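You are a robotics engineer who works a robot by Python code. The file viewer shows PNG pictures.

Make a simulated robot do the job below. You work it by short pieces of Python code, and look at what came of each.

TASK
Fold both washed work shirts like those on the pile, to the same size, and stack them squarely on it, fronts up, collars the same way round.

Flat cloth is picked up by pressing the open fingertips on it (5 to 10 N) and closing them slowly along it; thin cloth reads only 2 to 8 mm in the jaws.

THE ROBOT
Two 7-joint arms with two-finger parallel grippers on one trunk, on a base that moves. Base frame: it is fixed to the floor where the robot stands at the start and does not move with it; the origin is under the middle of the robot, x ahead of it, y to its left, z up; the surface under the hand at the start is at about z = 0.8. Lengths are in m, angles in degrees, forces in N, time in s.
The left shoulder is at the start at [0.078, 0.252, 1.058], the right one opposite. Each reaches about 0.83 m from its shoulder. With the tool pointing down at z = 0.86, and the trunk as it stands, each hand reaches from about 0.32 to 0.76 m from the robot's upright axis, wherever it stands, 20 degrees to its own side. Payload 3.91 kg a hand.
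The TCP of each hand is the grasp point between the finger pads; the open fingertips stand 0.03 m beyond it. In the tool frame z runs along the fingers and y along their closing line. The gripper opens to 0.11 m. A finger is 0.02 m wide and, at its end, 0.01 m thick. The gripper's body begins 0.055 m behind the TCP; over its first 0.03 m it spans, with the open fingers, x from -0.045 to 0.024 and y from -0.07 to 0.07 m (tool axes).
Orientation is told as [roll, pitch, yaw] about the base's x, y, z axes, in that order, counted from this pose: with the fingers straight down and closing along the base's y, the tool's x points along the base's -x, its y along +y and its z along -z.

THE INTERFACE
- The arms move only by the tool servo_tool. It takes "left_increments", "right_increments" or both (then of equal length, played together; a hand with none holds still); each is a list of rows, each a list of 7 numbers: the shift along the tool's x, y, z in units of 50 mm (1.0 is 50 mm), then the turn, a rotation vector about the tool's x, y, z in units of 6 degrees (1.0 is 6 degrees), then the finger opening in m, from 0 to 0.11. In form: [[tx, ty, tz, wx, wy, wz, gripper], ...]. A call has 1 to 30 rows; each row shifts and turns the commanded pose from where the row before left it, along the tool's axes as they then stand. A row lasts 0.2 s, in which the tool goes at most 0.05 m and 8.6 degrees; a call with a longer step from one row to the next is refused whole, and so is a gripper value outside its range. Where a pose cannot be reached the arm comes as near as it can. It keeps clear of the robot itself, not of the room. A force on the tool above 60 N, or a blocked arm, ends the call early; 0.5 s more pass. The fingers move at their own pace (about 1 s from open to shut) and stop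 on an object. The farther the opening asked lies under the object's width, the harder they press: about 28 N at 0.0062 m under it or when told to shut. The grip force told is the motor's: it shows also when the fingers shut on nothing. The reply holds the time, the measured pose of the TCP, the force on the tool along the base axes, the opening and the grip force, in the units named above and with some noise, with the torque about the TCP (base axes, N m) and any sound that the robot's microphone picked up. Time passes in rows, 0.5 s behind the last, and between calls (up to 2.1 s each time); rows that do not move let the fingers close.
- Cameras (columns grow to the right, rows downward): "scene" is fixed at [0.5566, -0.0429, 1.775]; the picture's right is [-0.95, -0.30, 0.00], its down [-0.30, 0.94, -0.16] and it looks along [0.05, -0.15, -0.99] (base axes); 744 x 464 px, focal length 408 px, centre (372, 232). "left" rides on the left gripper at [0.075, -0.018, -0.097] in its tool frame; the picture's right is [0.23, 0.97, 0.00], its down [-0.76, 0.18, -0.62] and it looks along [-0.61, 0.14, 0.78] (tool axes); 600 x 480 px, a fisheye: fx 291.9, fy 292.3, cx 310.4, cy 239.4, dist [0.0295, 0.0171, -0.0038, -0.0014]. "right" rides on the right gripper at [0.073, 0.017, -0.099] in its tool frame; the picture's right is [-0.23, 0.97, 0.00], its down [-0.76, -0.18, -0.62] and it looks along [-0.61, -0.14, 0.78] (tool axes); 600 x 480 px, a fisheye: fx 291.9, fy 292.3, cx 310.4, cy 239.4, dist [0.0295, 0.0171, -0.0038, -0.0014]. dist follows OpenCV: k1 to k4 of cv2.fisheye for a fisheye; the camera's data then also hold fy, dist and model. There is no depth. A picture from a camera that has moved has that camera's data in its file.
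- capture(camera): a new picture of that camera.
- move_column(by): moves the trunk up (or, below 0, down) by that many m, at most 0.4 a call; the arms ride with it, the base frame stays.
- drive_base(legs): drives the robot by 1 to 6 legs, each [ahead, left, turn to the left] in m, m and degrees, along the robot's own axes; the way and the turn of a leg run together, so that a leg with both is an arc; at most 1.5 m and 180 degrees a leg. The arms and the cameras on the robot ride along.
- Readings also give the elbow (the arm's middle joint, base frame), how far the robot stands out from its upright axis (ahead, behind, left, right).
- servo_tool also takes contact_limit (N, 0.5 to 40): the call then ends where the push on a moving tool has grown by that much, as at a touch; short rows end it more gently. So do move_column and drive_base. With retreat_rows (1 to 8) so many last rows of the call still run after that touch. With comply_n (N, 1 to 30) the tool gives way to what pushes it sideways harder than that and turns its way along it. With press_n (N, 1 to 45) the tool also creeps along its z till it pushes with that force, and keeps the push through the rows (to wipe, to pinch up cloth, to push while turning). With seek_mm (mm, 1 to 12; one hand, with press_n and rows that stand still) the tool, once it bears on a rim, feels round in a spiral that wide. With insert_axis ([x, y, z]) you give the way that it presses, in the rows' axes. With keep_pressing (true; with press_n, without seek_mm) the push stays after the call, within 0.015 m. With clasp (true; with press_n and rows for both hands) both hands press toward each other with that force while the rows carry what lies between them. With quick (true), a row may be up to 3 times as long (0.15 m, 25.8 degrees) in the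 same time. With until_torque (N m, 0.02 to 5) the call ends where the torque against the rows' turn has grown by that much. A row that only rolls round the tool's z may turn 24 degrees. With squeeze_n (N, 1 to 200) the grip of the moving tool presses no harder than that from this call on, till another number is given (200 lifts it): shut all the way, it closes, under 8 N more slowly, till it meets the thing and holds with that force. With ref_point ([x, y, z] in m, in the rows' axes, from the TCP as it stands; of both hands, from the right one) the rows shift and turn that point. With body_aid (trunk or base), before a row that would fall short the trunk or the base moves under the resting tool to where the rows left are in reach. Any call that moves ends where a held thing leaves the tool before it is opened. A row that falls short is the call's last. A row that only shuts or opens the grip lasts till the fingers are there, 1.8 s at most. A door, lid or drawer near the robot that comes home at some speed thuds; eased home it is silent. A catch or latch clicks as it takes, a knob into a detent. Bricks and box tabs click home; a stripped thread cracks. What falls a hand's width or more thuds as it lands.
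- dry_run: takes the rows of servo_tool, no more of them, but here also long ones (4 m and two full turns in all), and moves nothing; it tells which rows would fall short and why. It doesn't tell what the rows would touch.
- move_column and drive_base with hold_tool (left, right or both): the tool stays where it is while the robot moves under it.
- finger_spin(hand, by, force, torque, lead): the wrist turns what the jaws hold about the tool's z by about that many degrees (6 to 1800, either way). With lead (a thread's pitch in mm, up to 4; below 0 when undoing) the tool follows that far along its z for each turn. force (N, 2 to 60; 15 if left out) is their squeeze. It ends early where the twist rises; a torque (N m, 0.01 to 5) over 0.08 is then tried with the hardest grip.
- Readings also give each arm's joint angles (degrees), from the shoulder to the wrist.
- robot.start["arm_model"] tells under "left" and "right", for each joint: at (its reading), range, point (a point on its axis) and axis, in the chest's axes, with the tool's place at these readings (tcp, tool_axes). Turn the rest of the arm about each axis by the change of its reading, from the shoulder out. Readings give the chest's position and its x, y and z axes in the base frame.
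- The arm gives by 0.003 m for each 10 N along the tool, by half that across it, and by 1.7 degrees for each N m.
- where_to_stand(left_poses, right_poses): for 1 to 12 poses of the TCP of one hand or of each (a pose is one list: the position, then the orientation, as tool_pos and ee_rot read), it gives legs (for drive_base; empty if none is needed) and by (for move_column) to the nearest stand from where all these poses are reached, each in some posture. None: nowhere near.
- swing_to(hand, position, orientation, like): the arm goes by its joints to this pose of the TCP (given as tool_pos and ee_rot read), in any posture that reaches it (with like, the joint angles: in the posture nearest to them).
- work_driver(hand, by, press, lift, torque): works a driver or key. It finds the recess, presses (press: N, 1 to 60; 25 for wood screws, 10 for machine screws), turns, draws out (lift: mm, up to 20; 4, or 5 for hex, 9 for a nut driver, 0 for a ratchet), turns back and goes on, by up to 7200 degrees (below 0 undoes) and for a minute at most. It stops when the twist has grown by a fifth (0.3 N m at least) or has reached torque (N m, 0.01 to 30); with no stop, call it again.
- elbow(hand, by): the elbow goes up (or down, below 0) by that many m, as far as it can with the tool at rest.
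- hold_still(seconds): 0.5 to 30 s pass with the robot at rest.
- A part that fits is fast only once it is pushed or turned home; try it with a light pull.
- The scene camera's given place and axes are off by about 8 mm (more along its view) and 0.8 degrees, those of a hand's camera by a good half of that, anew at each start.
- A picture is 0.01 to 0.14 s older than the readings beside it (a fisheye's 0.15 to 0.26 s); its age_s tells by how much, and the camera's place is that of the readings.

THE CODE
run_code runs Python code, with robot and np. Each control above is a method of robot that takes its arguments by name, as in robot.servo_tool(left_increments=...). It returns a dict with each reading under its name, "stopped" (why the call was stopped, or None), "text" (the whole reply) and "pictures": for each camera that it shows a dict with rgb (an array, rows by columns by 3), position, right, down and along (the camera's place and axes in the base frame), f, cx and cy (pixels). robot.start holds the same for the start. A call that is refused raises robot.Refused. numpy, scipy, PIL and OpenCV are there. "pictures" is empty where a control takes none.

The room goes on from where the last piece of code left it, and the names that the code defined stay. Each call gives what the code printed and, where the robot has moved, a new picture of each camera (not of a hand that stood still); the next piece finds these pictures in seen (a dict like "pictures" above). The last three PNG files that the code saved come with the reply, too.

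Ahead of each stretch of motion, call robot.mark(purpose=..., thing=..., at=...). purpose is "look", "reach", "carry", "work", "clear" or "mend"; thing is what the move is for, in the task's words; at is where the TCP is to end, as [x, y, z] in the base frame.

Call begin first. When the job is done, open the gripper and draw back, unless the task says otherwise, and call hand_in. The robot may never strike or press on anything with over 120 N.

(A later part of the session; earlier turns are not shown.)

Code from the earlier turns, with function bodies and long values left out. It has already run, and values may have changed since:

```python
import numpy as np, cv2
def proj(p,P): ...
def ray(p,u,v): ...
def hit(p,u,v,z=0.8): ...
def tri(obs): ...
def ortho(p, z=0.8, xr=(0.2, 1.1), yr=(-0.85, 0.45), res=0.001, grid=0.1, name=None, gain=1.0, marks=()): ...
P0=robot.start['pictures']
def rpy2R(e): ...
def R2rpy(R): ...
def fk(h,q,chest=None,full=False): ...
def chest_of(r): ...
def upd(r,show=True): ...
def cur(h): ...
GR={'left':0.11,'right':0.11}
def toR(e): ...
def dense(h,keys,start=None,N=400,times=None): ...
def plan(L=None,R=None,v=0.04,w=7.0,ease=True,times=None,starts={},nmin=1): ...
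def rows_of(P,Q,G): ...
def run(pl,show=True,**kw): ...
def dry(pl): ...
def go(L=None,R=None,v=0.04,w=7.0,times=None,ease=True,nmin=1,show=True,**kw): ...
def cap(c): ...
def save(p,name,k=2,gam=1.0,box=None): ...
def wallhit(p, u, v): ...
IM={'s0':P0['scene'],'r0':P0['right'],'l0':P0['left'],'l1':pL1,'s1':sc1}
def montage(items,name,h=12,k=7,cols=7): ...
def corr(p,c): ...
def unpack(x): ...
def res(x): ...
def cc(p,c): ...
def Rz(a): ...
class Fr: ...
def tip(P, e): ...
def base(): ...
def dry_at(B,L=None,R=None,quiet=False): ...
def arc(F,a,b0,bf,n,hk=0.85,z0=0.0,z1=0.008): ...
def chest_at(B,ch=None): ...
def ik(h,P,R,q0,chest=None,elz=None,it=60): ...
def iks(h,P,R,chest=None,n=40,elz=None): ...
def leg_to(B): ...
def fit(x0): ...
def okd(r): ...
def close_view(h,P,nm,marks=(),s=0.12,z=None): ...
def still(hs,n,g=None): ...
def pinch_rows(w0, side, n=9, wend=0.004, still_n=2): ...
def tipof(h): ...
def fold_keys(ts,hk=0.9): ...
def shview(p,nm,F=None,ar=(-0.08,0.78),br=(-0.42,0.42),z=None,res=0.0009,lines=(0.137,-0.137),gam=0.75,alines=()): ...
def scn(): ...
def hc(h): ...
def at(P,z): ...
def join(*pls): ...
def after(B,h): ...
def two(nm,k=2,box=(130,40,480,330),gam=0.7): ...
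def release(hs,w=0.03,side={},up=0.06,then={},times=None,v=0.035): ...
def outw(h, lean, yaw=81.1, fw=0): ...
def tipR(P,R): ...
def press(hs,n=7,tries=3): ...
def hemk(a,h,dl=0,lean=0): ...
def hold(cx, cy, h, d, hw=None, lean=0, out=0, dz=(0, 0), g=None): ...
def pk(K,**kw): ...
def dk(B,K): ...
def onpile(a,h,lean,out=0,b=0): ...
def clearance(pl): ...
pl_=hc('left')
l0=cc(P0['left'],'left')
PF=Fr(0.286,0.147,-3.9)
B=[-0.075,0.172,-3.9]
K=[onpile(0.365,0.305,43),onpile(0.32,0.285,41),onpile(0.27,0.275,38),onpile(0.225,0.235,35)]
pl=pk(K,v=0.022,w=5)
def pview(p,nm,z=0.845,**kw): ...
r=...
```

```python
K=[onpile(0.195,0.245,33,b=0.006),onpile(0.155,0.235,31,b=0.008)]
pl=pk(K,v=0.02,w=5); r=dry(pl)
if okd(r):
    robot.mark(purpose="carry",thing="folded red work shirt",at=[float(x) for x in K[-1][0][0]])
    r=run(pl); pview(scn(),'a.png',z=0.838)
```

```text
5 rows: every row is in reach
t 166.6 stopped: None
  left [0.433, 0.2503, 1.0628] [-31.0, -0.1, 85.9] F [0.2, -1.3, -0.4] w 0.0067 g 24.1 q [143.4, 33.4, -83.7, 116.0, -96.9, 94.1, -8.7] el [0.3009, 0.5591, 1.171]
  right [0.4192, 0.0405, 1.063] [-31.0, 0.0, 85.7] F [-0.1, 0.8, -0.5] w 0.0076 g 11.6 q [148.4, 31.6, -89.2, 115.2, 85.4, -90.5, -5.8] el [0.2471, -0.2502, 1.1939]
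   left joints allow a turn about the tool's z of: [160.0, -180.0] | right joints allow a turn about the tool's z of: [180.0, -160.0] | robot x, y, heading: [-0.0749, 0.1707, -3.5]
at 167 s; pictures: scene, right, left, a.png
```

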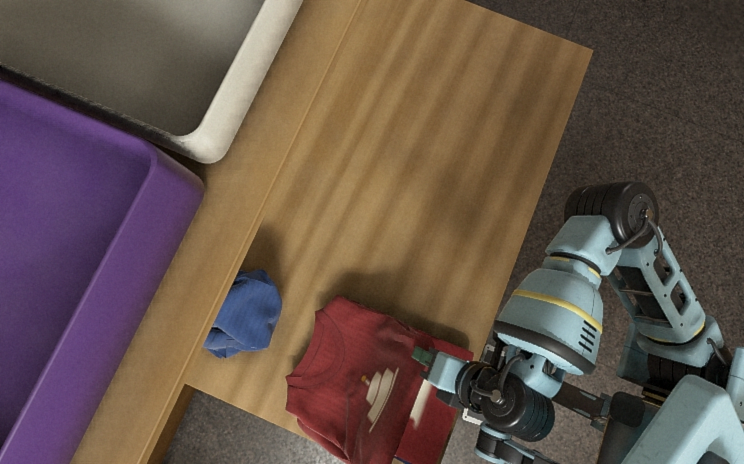

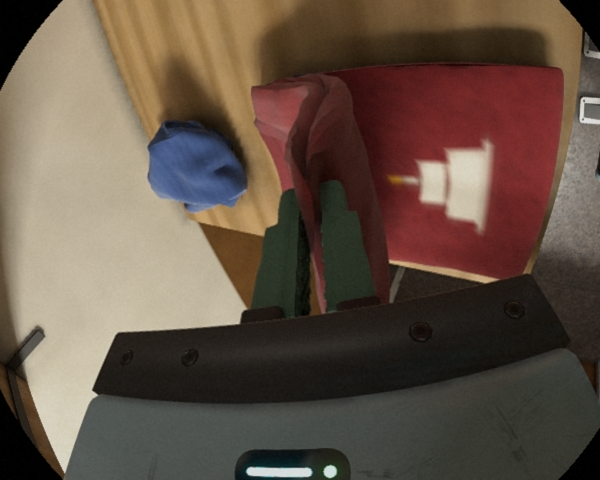

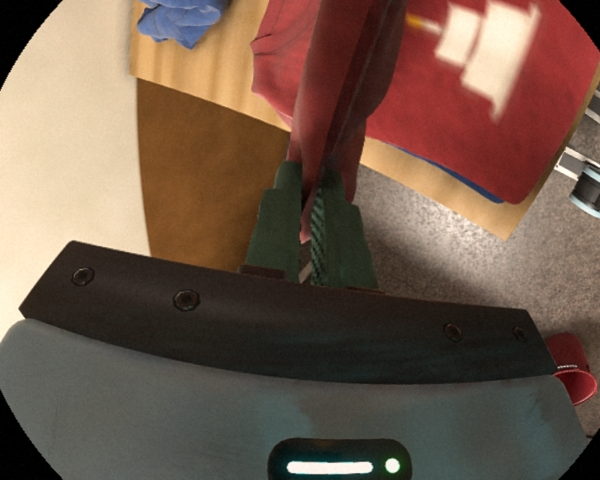

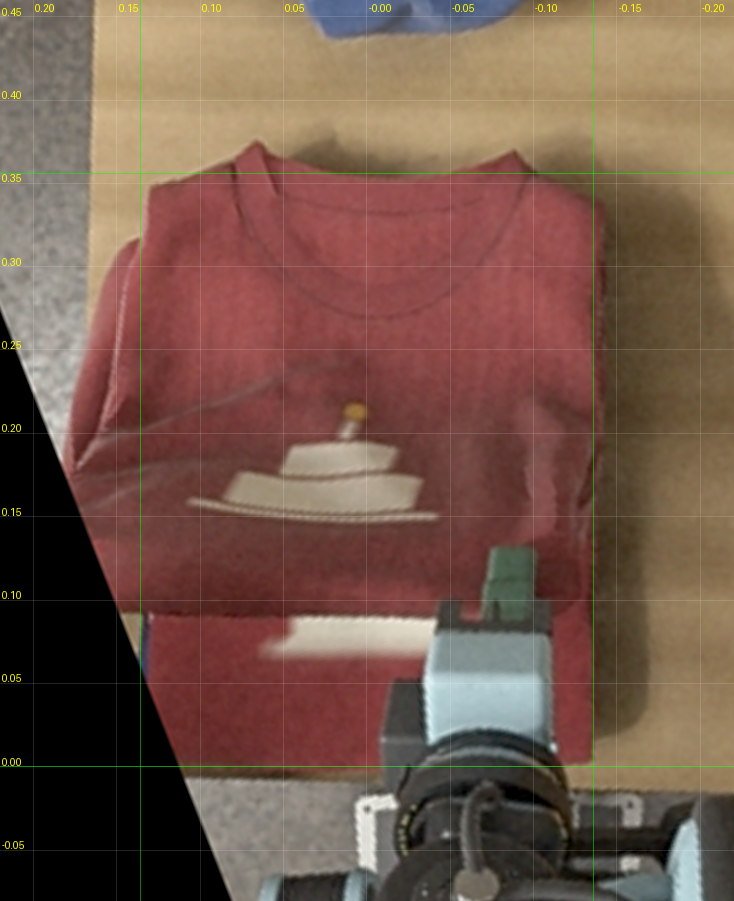

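```python
K=[onpile(0.135,0.225,30,b=0.004),onpile(0.11,0.16,27,b=0.002),onpile(0.075,0.10,24),onpile(0.048,0.066,22)]
pl=pk(K,v=0.022,w=5); r=dry(pl)
if okd(r):
    robot.mark(purpose="carry",thing="folded red work shirt",at=[float(x) for x in K[-1][0][0]])
    r=run(pl); pview(scn(),'a.png',z=0.845); two('b.png',box=(0,0,600,340),k=1.2)
```

```text
11 rows: every row is in reach
t 169.8 stopped: None
  left [0.3289, 0.2492, 0.8974] [-22.0, 0.2, 86.3] F [0.2, -1.5, 0.8] w 0.0067 g 24.0 q [129.4, 33.0, -94.5, 137.4, -107.8, 90.4, 14.6] el [0.3211, 0.5561, 1.0971]
  right [0.3146, 0.0392, 0.8959] [-21.8, -0.1, 86.5] F [0.7, 1.2, 0.2] w 0.0077 g 12.4 q [134.4, 33.4, -99.6, 138.0, 73.4, -86.1, 15.9] el [0.2671, -0.261, 1.1201]
   left joints allow a turn about the tool's z of: [190.0, -160.0] | right joints allow a turn about the tool's z of: [160.0, -190.0] | robot x, y, heading: [-0.0749, 0.1707, -3.5]
at 171 s; pictures: scene, right, left, a.png, b.png
```

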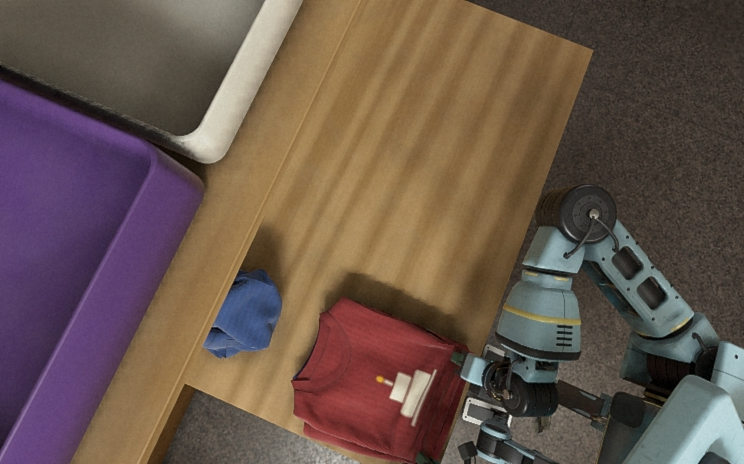

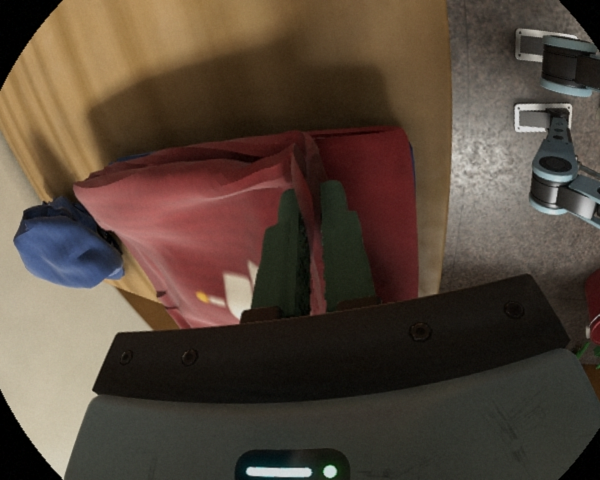

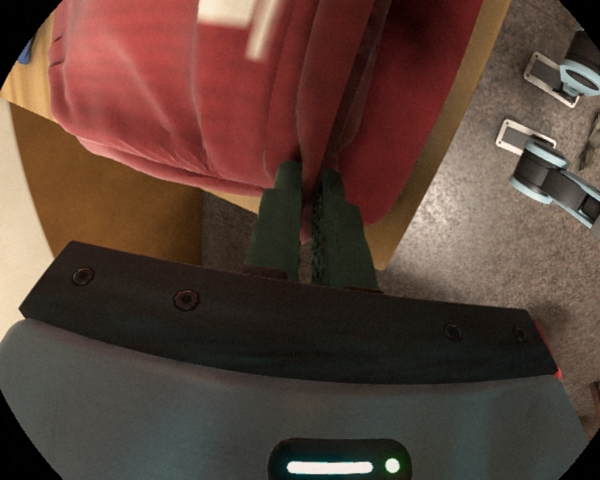

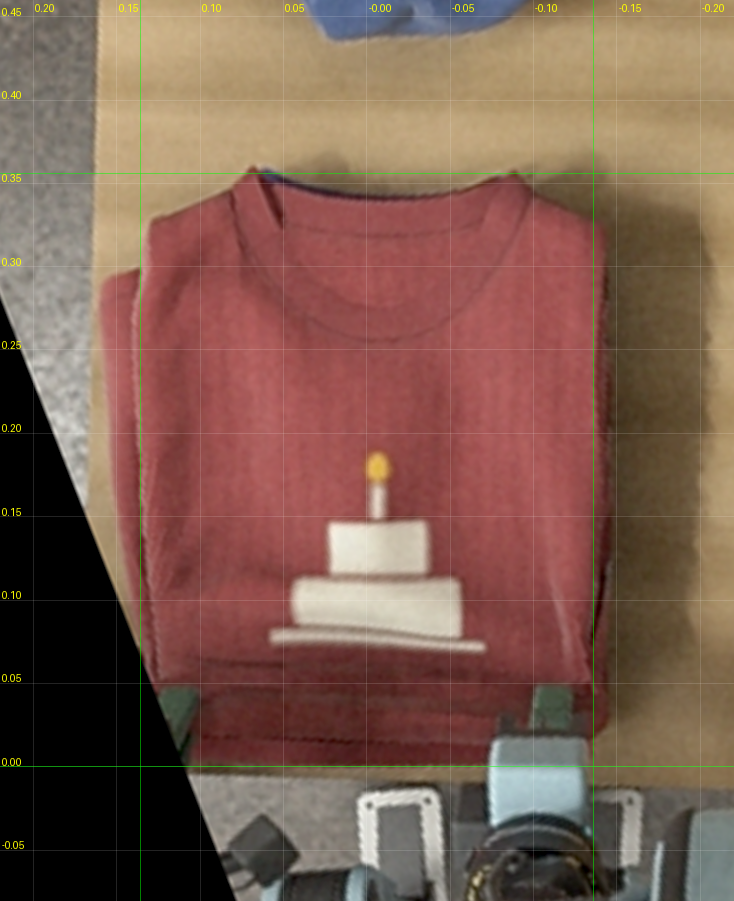

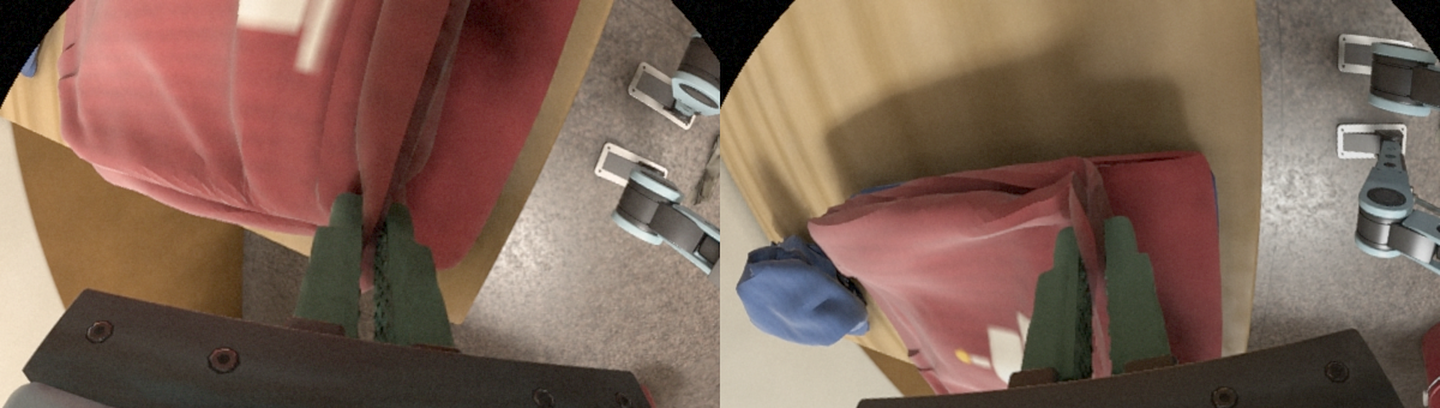

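```python
K=[onpile(0.034,0.06,20,b=0.002)]
pl=pk(K,v=0.012,ease=False); r=dry(pl)
if okd(r):
    robot.mark(purpose="carry",thing="folded red work shirt",at=[float(x) for x in K[-1][0][0]])
    r=run(pl,show=False)
    T=onpile(0.06,0.19,5,b=0.0)
    pl=release(('left','right'),0.044,{'left':1,'right':1},up=0.06,then={'left':[(T[0][0]+[0,0.05,0],T[0][1],0.044)],'right':[(T[1][0]+[0,-0.1,0],T[1][1],0.044)]},times=[1,2.5]); r=dry(pl)
    robot.mark(purpose="clear",thing="folded red work shirt",at=[float(x) for x in T[0][0]+[0,0.05,0]])
    r=run(pl); pview(scn(),'a.png',z=0.85); pview(hc('right'),'b.png',z=0.85)
```

```text
2 rows: every row is in reach
11 rows: every row is in reach
t 179.0 stopped: None
  left [0.3506, 0.2986, 1.0205] [-5.0, 0.1, 86.1] F [0.0, -0.6, -0.1] w 0.0444 g 0.1 q [138.5, 41.1, -80.3, 121.1, -73.7, 99.8, -8.2] el [0.2891, 0.598, 1.1431]
  right [0.3353, -0.0616, 1.0217] [-4.9, 0.0, 86.0] F [0.2, 0.2, 0.1] w 0.0438 g 0.1 q [143.3, 50.2, -86.1, 121.9, 107.5, -98.3, -16.2] el [0.1929, -0.335, 1.1489]
   left joints allow a turn about the tool's z of: [160.0, -190.0] | right joints allow a turn about the tool's z of: [190.0, -160.0] | robot x, y, heading: [-0.075, 0.1707, -3.5]
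at 179 s; pictures: scene, right, left, a.png, b.png
```

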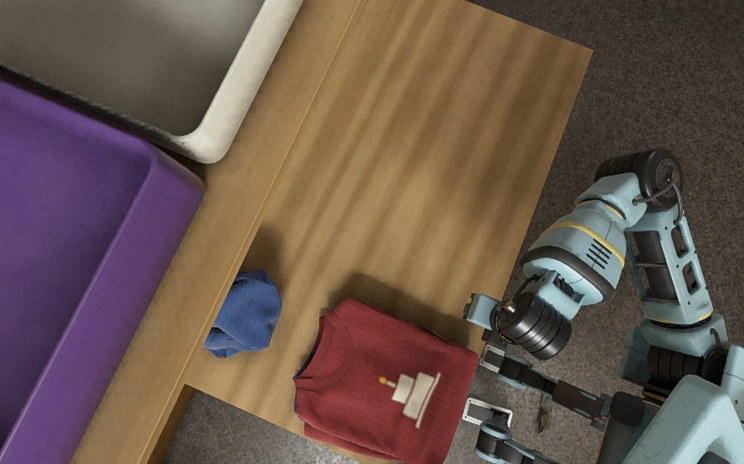

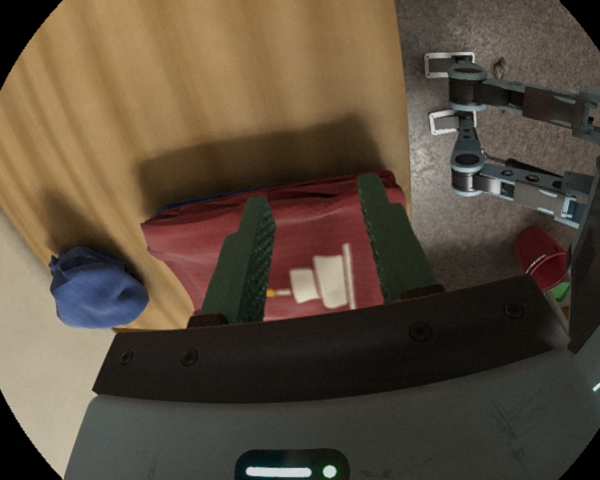

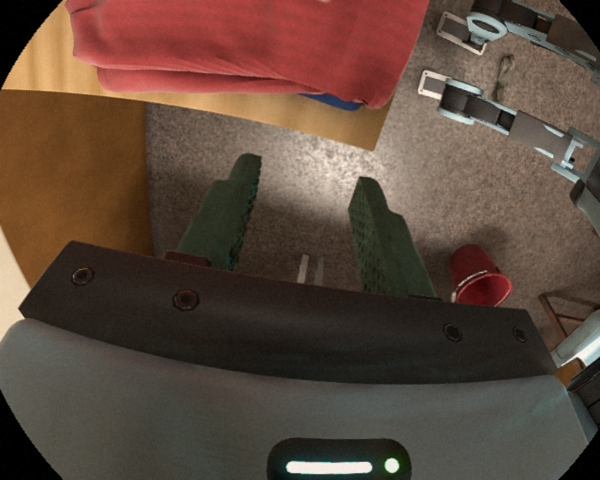

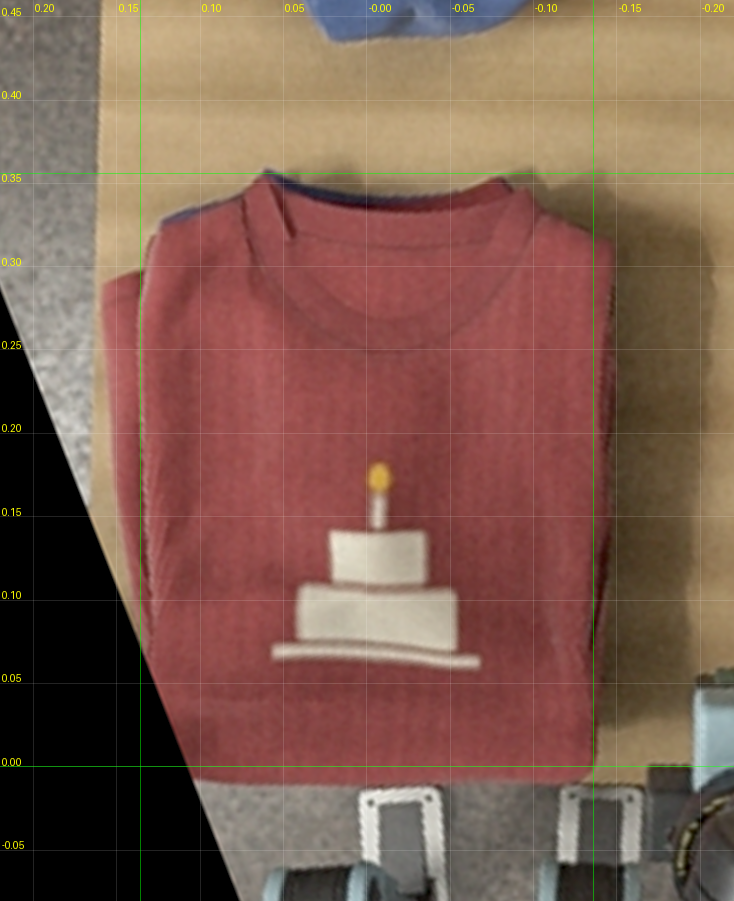

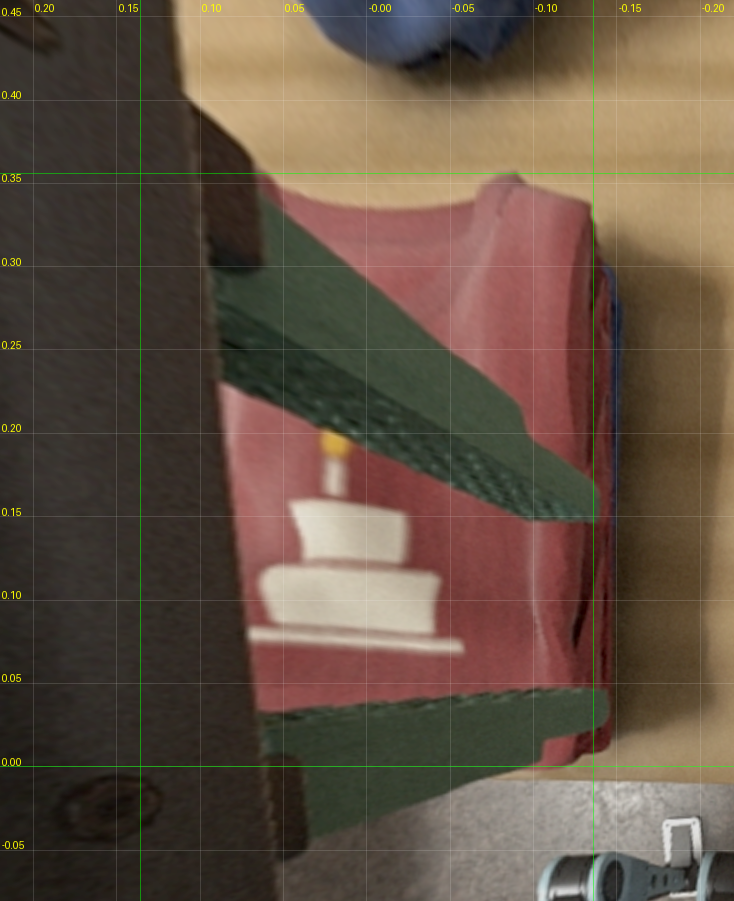

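```python
pl_=hc('left'); ps_=scn(); pr_=hc('right')
save(pl_,'a.png',3.5,0.8,box=(40,0,420,160)); save(ps_,'b.png',6,0.8,box=(280,370,430,464))
X,e=tri([(pl_,98,82),(ps_,303.5,430)]); print(PF.inv(X),e)
X,e=tri([(pl_,75,56),(ps_,298,412)]); print(PF.inv(X),e)
X,e=tri([(pr_,268,293),(ps_,382,381)]); print('flame',PF.inv(X),e)
```

```text
[0.2932391  0.14794096 0.86045144] [array([ 0.2, -0.7]), array([-0.2,  0.3])]
[0.31830538 0.11826333 0.86711102] [array([ 0.6, -2. ]), array([-0.6,  0.9])]
flame [ 0.17826379 -0.01121333  0.87912248] [array([1.6, 0.8]), array([-0.6, -1. ])]
at 179 s; pictures: a.png, b.png
```

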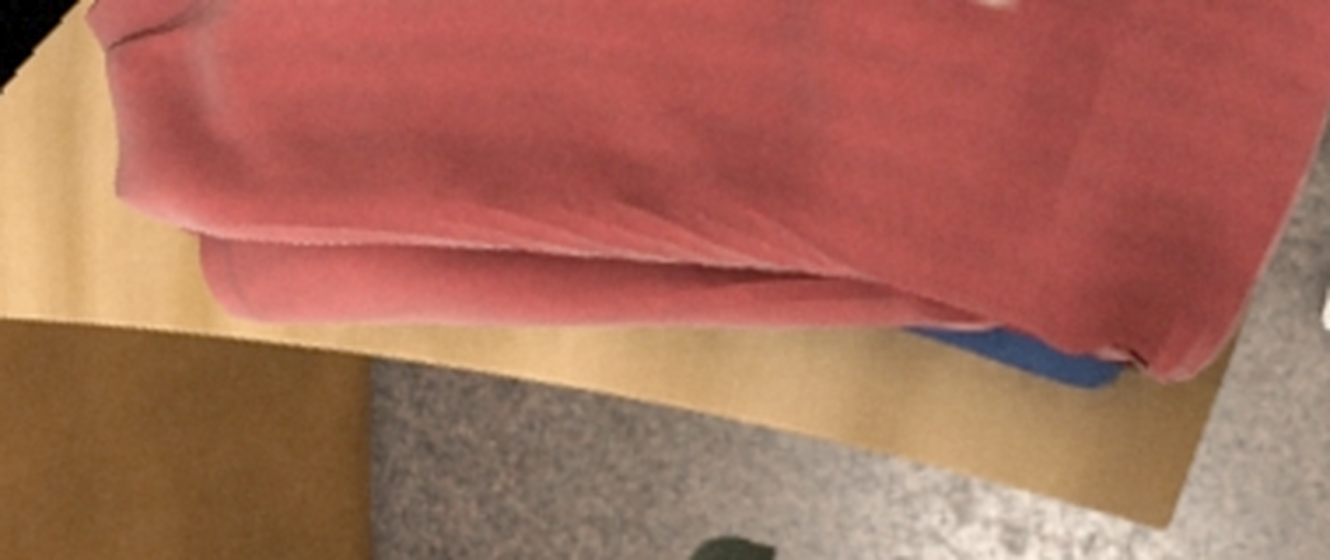

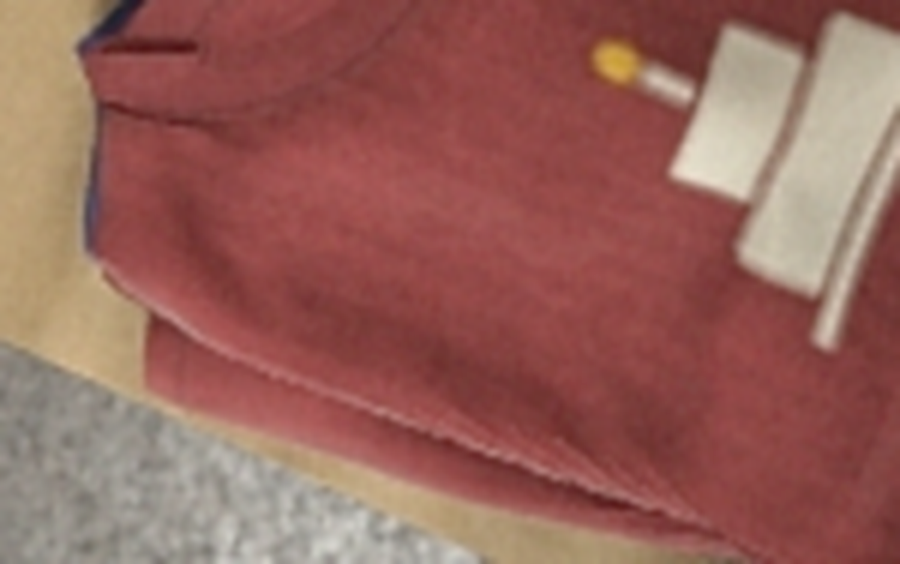

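```python
Rn=rpy2R([0,0,PF.th+90])
P1=tipR(PF(0.235,0.18,0.875),Rn); P2=tipR(PF(0.235,0.175,0.842),Rn); P3=tipR(PF(0.235,0.137,0.842),Rn)
a=plan(L=[(P1[0]+[-0.03,0.0,0.03],Rn,0.075),P2+(0.075,)],v=0.035); 
GR['left']=0.075; b=plan(L=[P3],v=0.008,ease=False,starts={'left':P2}); GR['left']=0.044
pl=join(a,b); r=dry(pl)
if okd(r):
    robot.mark(purpose="mend",thing="corner of the folded red work shirt",at=[float(x) for x in P3[0]])
    r=run(pl); pview(scn(),'a.png',z=0.865)
```

```text
14 rows: every row is in reach
t 182.2 stopped: None
  left [0.5296, 0.2683, 0.8724] [0.1, 0.0, 86.1] F [0.3, 0.4, 0.9] w 0.0734 g 0.0 q [122.0, 25.0, -89.6, 79.0, -90.2, 90.3, -36.3] el [0.34, 0.5122, 1.0609]
  right [0.3356, -0.0617, 1.0216] [-4.9, 0.0, 86.0] F [0.2, -0.2, 0.0] w 0.0438 g 0.0 q [143.3, 50.2, -86.1, 121.9, 107.5, -98.3, -16.3] el [0.1929, -0.335, 1.1489]
   left joints allow a turn about the tool's z of: [130.0, -200.0] | robot x, y, heading: [-0.0749, 0.1707, -3.5]
at 183 s; pictures: scene, left, a.png
```

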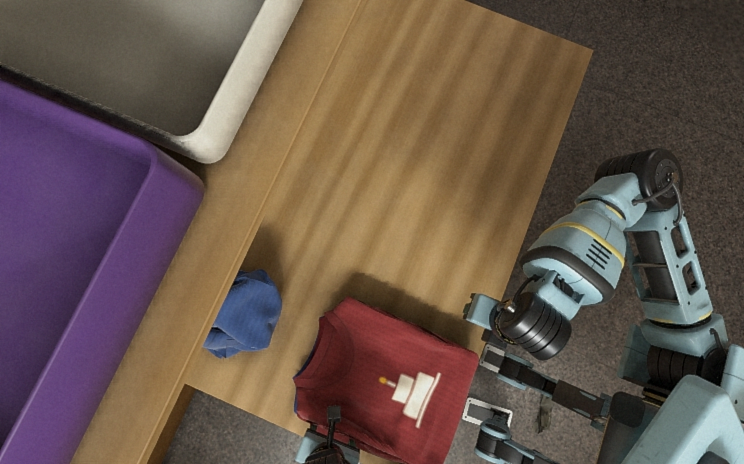

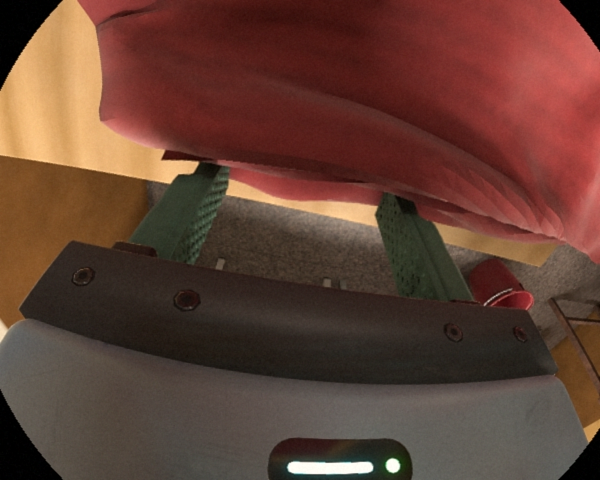

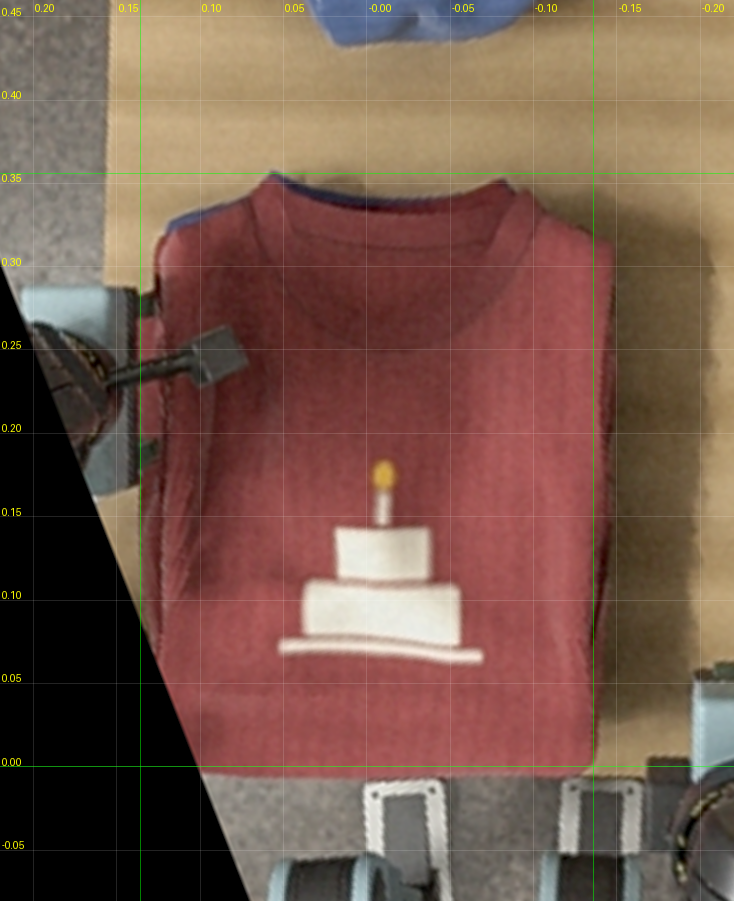

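```python
p,Rr=cur('left')
pl=plan(L=[(p+[0,0.025,0.005],Rr,0.075),(p+[0,0.045,0.07],rpy2R([0,-5,75]),0.075),([0.55,0.36,1.06],rpy2R([0,-28,10]),0.07)],times=[0.7,2,7]); r=dry(pl)
if okd(r):
    robot.mark(purpose="clear",thing="folded red work shirt",at=[0.55,0.36,1.06])
    r=run(pl); IM['l6']=hc('left'); pview(scn(),'a.png',z=0.865); pview(IM['l6'],'b.png',z=0.865)
    B=[0.035,-0.12,0]
    robot.mark(purpose="reach",thing="blue work shirt",at=after(B,'left'))
    r=upd(robot.drive_base(legs=[leg_to(B)])); IM['l7']=hc('left'); save(IM['l7'],'c.png',2,0.8)
```

```text
14 rows: every row is in reach
t 188.8 stopped: None
  left [0.5502, 0.3599, 1.0598] [-0.2, -28.0, 9.9] F [0.0, -0.5, 0.1] w 0.0704 g 0.1 q [141.2, 39.6, -88.1, 94.6, -100.2, 91.9, -113.0] el [0.2899, 0.5902, 1.1529]
  right [0.3357, -0.0617, 1.0217] [-4.9, 0.0, 86.0] F [0.1, -0.1, -0.2] w 0.0438 g 0.0 q [143.3, 50.2, -86.1, 121.9, 107.5, -98.2, -16.3] el [0.1929, -0.335, 1.1489]
   left joints allow a turn about the tool's z of: [60.0, -290.0] | robot x, y, heading: [-0.0749, 0.1706, -3.5]
t 192.1 stopped: None
  left [0.6446, 0.1029, 1.0595] [-0.3, -28.0, 13.6] F [-0.1, -0.4, 0.1] w 0.0704 g 0.1 q [141.2, 39.7, -88.1, 94.8, -100.2, 92.0, -112.8] el [0.3718, 0.317, 1.1531]
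  right [0.4567, -0.3309, 1.0219] [-4.9, 0.0, 89.5] F [-0.1, 0.0, 0.1] w 0.0438 g 0.1 q [143.3, 50.2, -86.1, 121.9, 107.5, -98.2, -16.3] el [0.3311, -0.613, 1.1489]
   robot x, y, heading: [0.0356, -0.1229, 0.0]
at 192 s; pictures: scene, right, left, a.png, b.png, c.png
```

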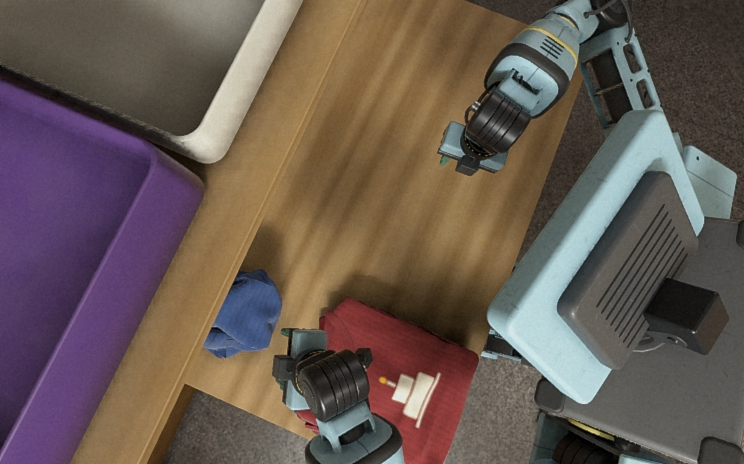

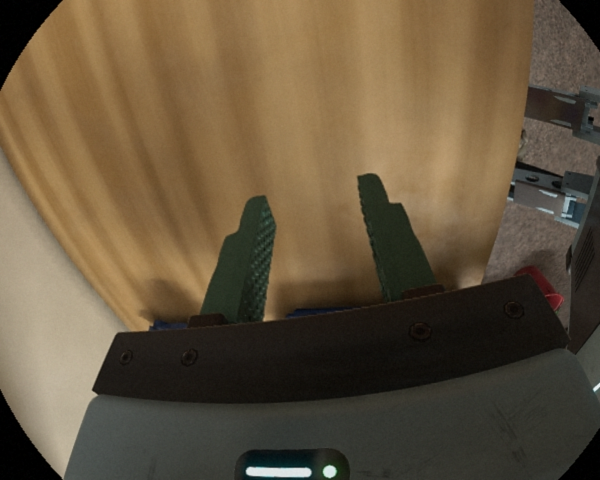

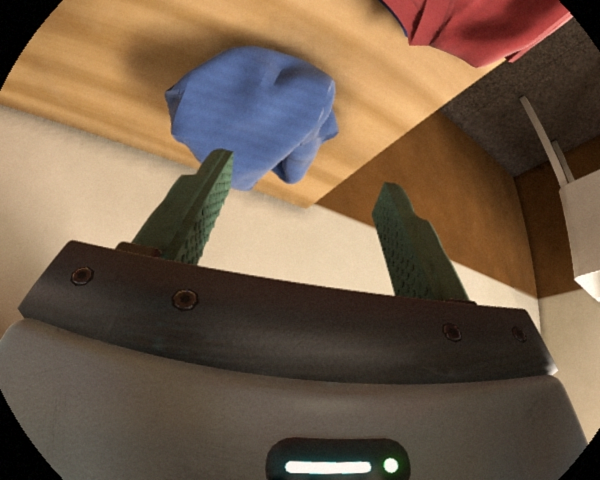

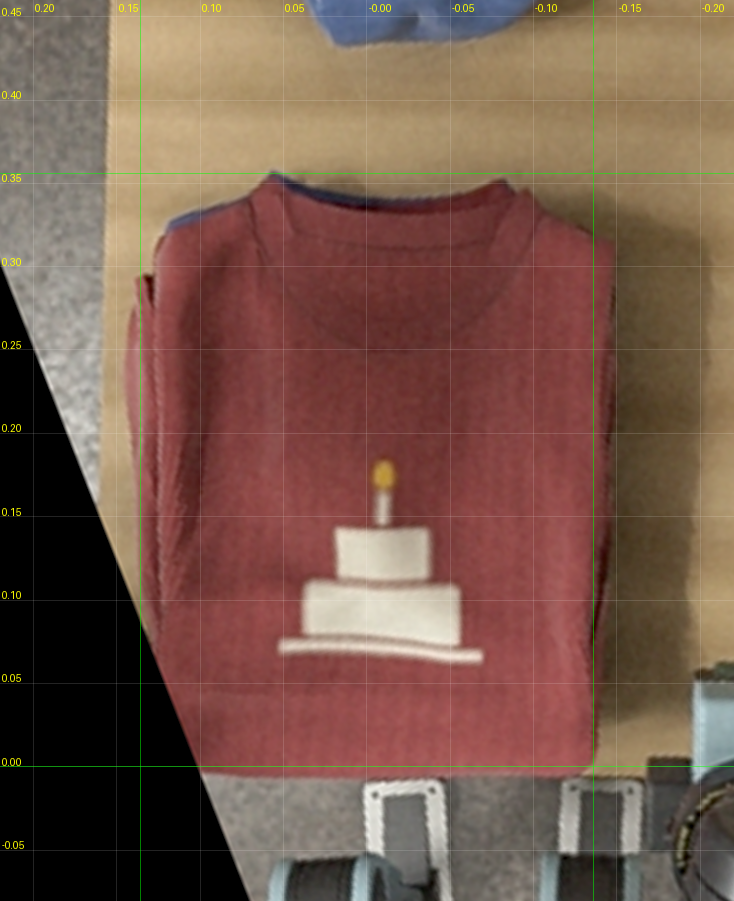

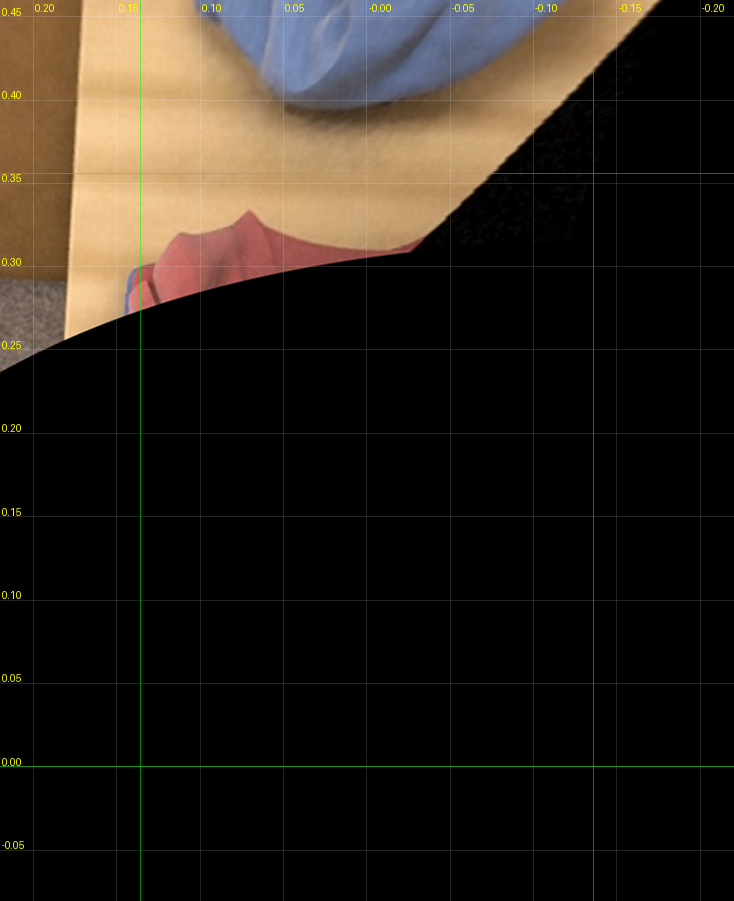

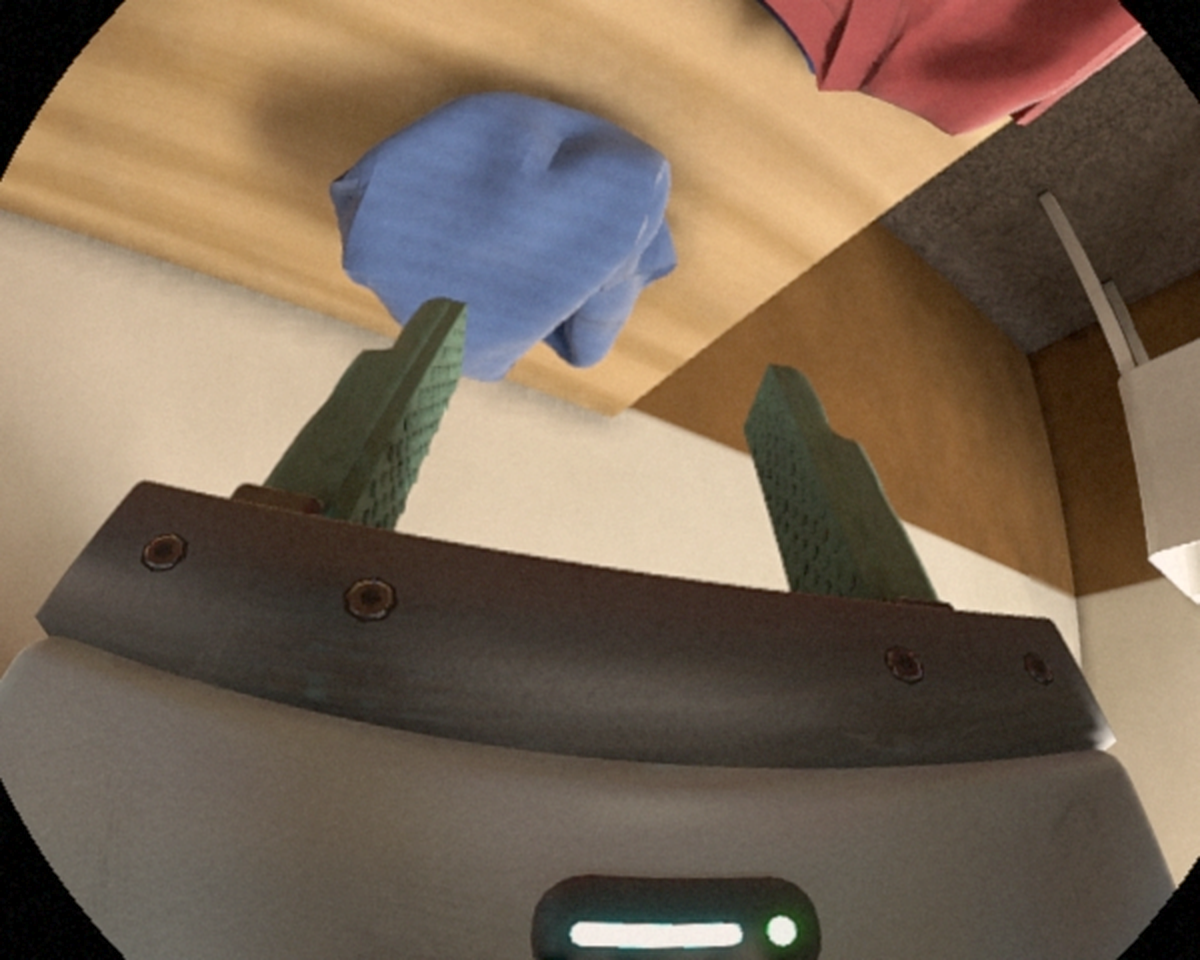

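```python
l1=cc(IM['l1'],'left'); l2=cc(IM['l2'],'left'); r3=cc(IM['r3'],'right'); l7=IM['l7']; l6=IM['l6']; s1=cc(IM['s1'],'scene')
print('apex',tri([(l7,245,189),(l1,432,105),(r3,519,221),(l2,340,116)]))
print('dimple',tri([(l7,280,80),(l1,449,20),(s1,271,324)]))
print('nearleft',tri([(l7,332,84),(l1,492,15),(s1,266,348)]))
# carve a rough hull of the heap from its outlines
def bluemask(p):
    a=p['rgb'].astype(float); return ((a[...,2]>a[...,0]*1.18)&(a[...,2]>a[...,1]*1.08)&(a[...,2]>18))
g=np.stack(np.meshgrid(np.arange(0.68,1.0,0.006),np.arange(-0.08,0.25,0.006),np.arange(0.805,1.0,0.006),indexing='ij'),-1); ok=np.ones(g.shape[:3],bool)
for p in(l1,l2,r3,l6):
    m=cv2.dilate(bluemask(p).astype(np.uint8),np.ones((5,5))); uv=np.round(proj(p,g)).astype(int); ins=(uv[...,0]>=0)&(uv[...,0]<600)&(uv[...,1]>=0)&(uv[...,1]<480)
    ok&=~ins|(m[np.clip(uv[...,1],0,479),np.clip(uv[...,0],0,599)]>0)
H=np.where(ok,g[...,2],0.8).max(2)
print('y  ',np.round(g[0,::5,0,1],2))
for i in range(0,H.shape[0],4): print(round(g[i,0,0,0],3),np.round((H[i,::5]-0.8)*100).astype(int))
save(l6,'a.png',2,0.8)
```

```text
apex (array([0.8506605 , 0.0876798 , 0.93116886]), [array([-7. ,  1.4]), array([ 2.5, -4.6]), array([-1.9, -1.6]), array([2.3, 3.9])])
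dimple (array([0.72433043, 0.08442052, 0.87873183]), [array([-3.,  3.]), array([ 2.4, -1.9]), array([ 0.6, -0.3])])
nearleft (array([0.72122917, 0.13789095, 0.85654003]), [array([-2. ,  4.3]), array([ 2.2, -2.4]), array([ 0.9, -0.8])])
y   [-0.08 -0.05 -0.02  0.01  0.04  0.07  0.1   0.13  0.16  0.19  0.22]
0.68 [ 0  0  0 20 18 16 11  0  0  0  0]
0.704 [ 0  0  0 19 18 16 12  0  0  0  0]
0.728 [ 0  0  0 16 14 13 11  9  0  0  0]
0.752 [ 0  0  0 13 15 13 12  9  0  0  0]
0.776 [ 0  0 11 14 14 14 13 10  5  0  0]
0.8 [ 0  0 10 13 14 14 12 11  6  0  0]
0.824 [ 0  0  8 11 13 14 12 10  7  2  0]
0.848 [ 0  0  0  9 11 13 11  8  8  0  0]
0.872 [ 0  0  0  4  7 10  9  7  8  0  0]
0.896 [0 0 0 2 3 6 5 7 5 0 0]
0.92 [0 0 0 1 0 2 4 6 4 0 0]
0.944 [0 0 0 0 0 0 1 2 1 0 0]
0.968 [0 0 0 0 0 0 0 0 0 0 0]
0.992 [0 0 0 0 0 0 0 0 0 0 0]
at 192 s; pictures: a.png
```

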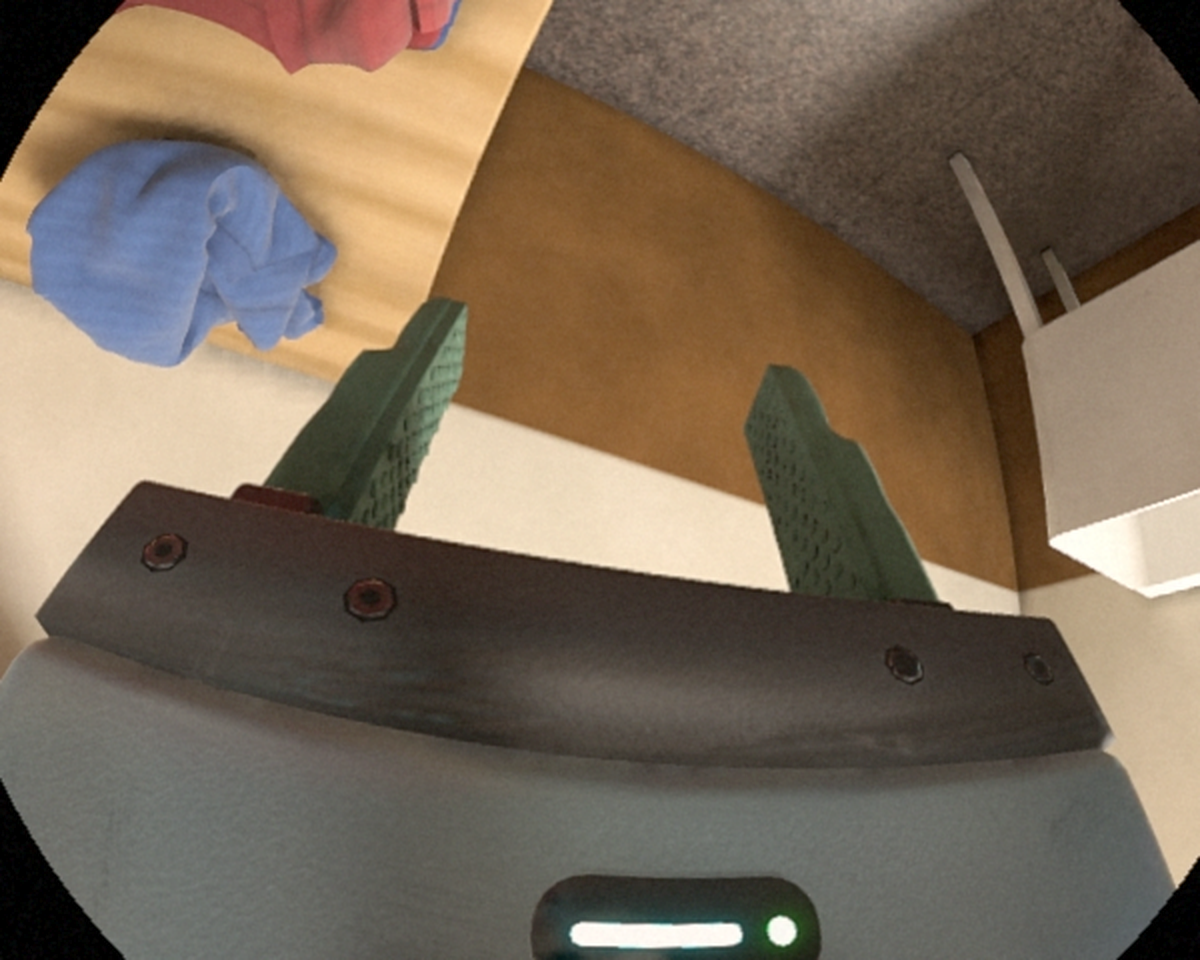

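```python
eH=[0,-32,0]
A=tip([0.775,0.085,0.96],eH); Bq=tip([0.812,0.085,0.883],eH)
pl=plan(L=[A+(0.075,),Bq+(0.075,)],v=0.03); r=dry(pl)
if okd(r):
    robot.mark(purpose="reach",thing="blue work shirt",at=[float(x) for x in Bq[0]])
    r=run(pl); save(cap('left'),'a.png',1.5,0.8)
    r=upd(robot.servo_tool(left_increments=pinch_rows(0.075,0,n=6,still_n=3))); GR['left']=0
```

```text
9 rows: every row is in reach
t 194.2 stopped: None
  left [0.7966, 0.0838, 0.9144] [0.1, -31.9, 0.1] F [-0.1, -0.9, 0.5] w 0.0743 g 0.1 q [123.9, 24.1, -90.6, 59.3, -108.5, 65.2, -140.4] el [0.4281, 0.236, 1.0708]
  right [0.4569, -0.3314, 1.0218] [-4.9, 0.0, 89.5] F [-0.1, 0.1, 0.2] w 0.0438 g 0.0 q [143.3, 50.2, -86.1, 121.9, 107.5, -98.2, -16.3] el [0.3311, -0.613, 1.1489]
   left joints allow a turn about the tool's z of: [30.0, -330.0] | robot x, y, heading: [0.0356, -0.1232, 0.0]
t 203.0 stopped: None
  left [0.7958, 0.0847, 0.9144] [0.1, -31.9, 0.1] F [-0.2, -0.5, 0.6] w 0.005 g 28.1 q [123.8, 24.3, -90.6, 59.6, -108.5, 65.2, -140.3] el [0.4272, 0.2371, 1.0711]
  right [0.4569, -0.3314, 1.0218] [-4.9, 0.0, 89.5] F [-0.2, 0.0, 0.1] w 0.0438 g 0.0 q [143.3, 50.2, -86.1, 121.9, 107.5, -98.2, -16.3] el [0.3311, -0.613, 1.1489]
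   left joints allow a turn about the tool's z of: [30.0, -330.0] | robot x, y, heading: [0.0356, -0.1232, 0.0]
at 203 s; pictures: scene, left, a.png
```

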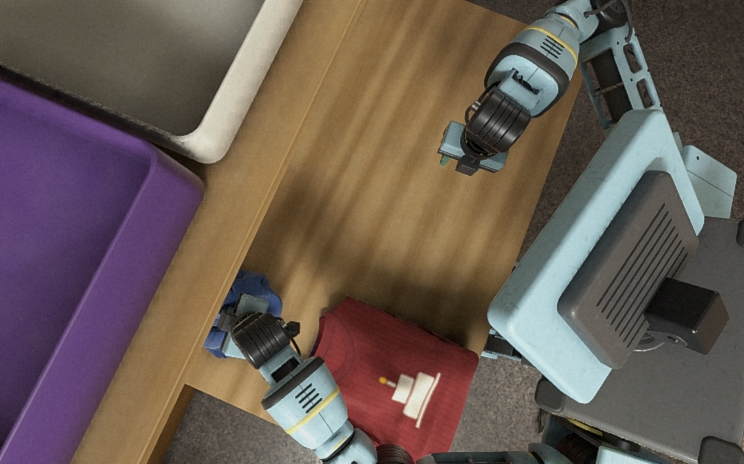

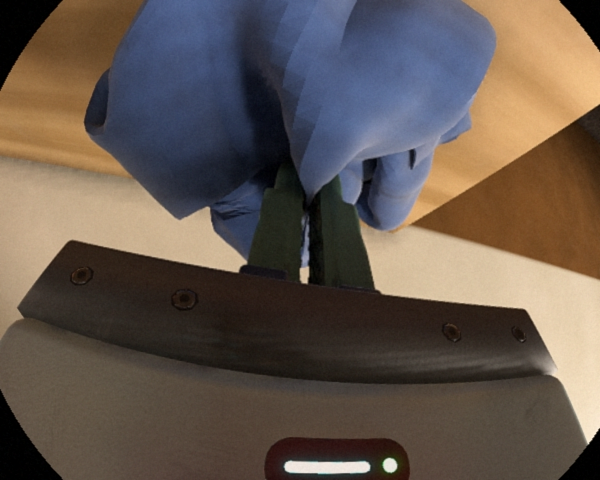

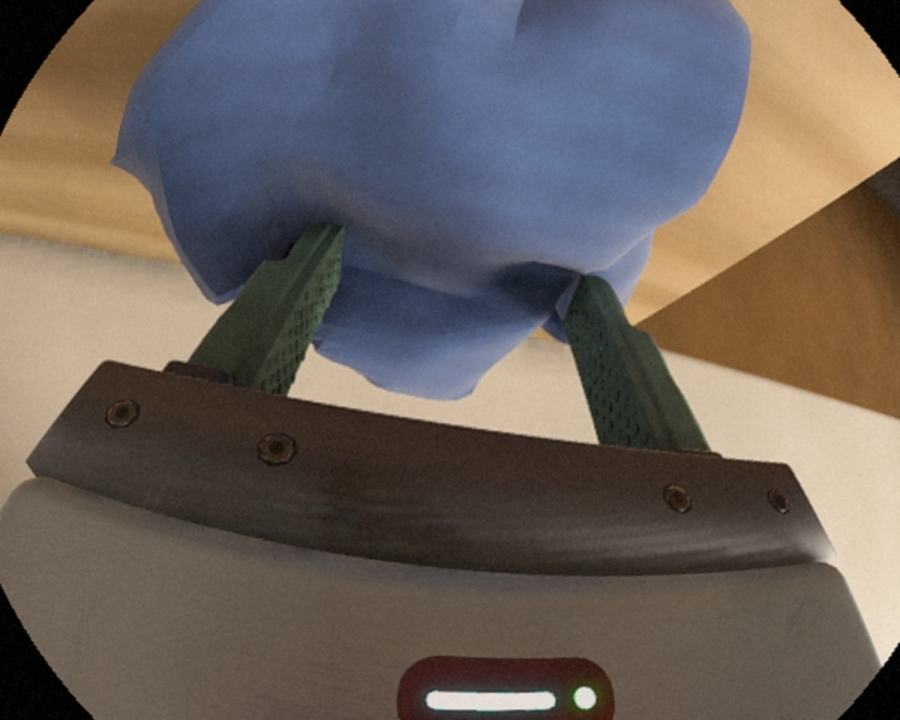

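```python
pl=plan(L=[tip([0.815,0.075,0.99],eH),tip([0.81,0.0,1.08],[0,-38,-5]),tip([0.79,-0.08,1.11],[0,-40,-12])],v=0.035); print(clearance(pl)); r=dry(pl)
if okd(r):
    robot.mark(purpose="carry",thing="blue work shirt",at=[0.77,-0.08,1.14])
    r=run(pl); save(cap('scene'),'a.png',3,0.8,box=(170,180,430,440))
```

```text
0.056
11 rows: every row is in reach
t 208.9 stopped: None
  left [0.7708, -0.0755, 1.139] [0.0, -40.1, -12.3] F [0.0, -0.6, -0.6] w 0.005 g 28.2 q [141.7, 5.8, -82.8, 47.7, -102.1, 75.2, -148.5] el [0.4261, 0.132, 1.177]
  right [0.457, -0.3313, 1.0217] [-4.9, 0.0, 89.5] F [-0.1, 0.0, 0.2] w 0.0438 g 0.0 q [143.3, 50.2, -86.1, 121.9, 107.5, -98.2, -16.3] el [0.3311, -0.613, 1.1489]
   left joints allow a turn about the tool's z of: [20.0, -320.0] | robot x, y, heading: [0.0356, -0.1231, 0.0]
at 209 s; pictures: scene, left, a.png
```

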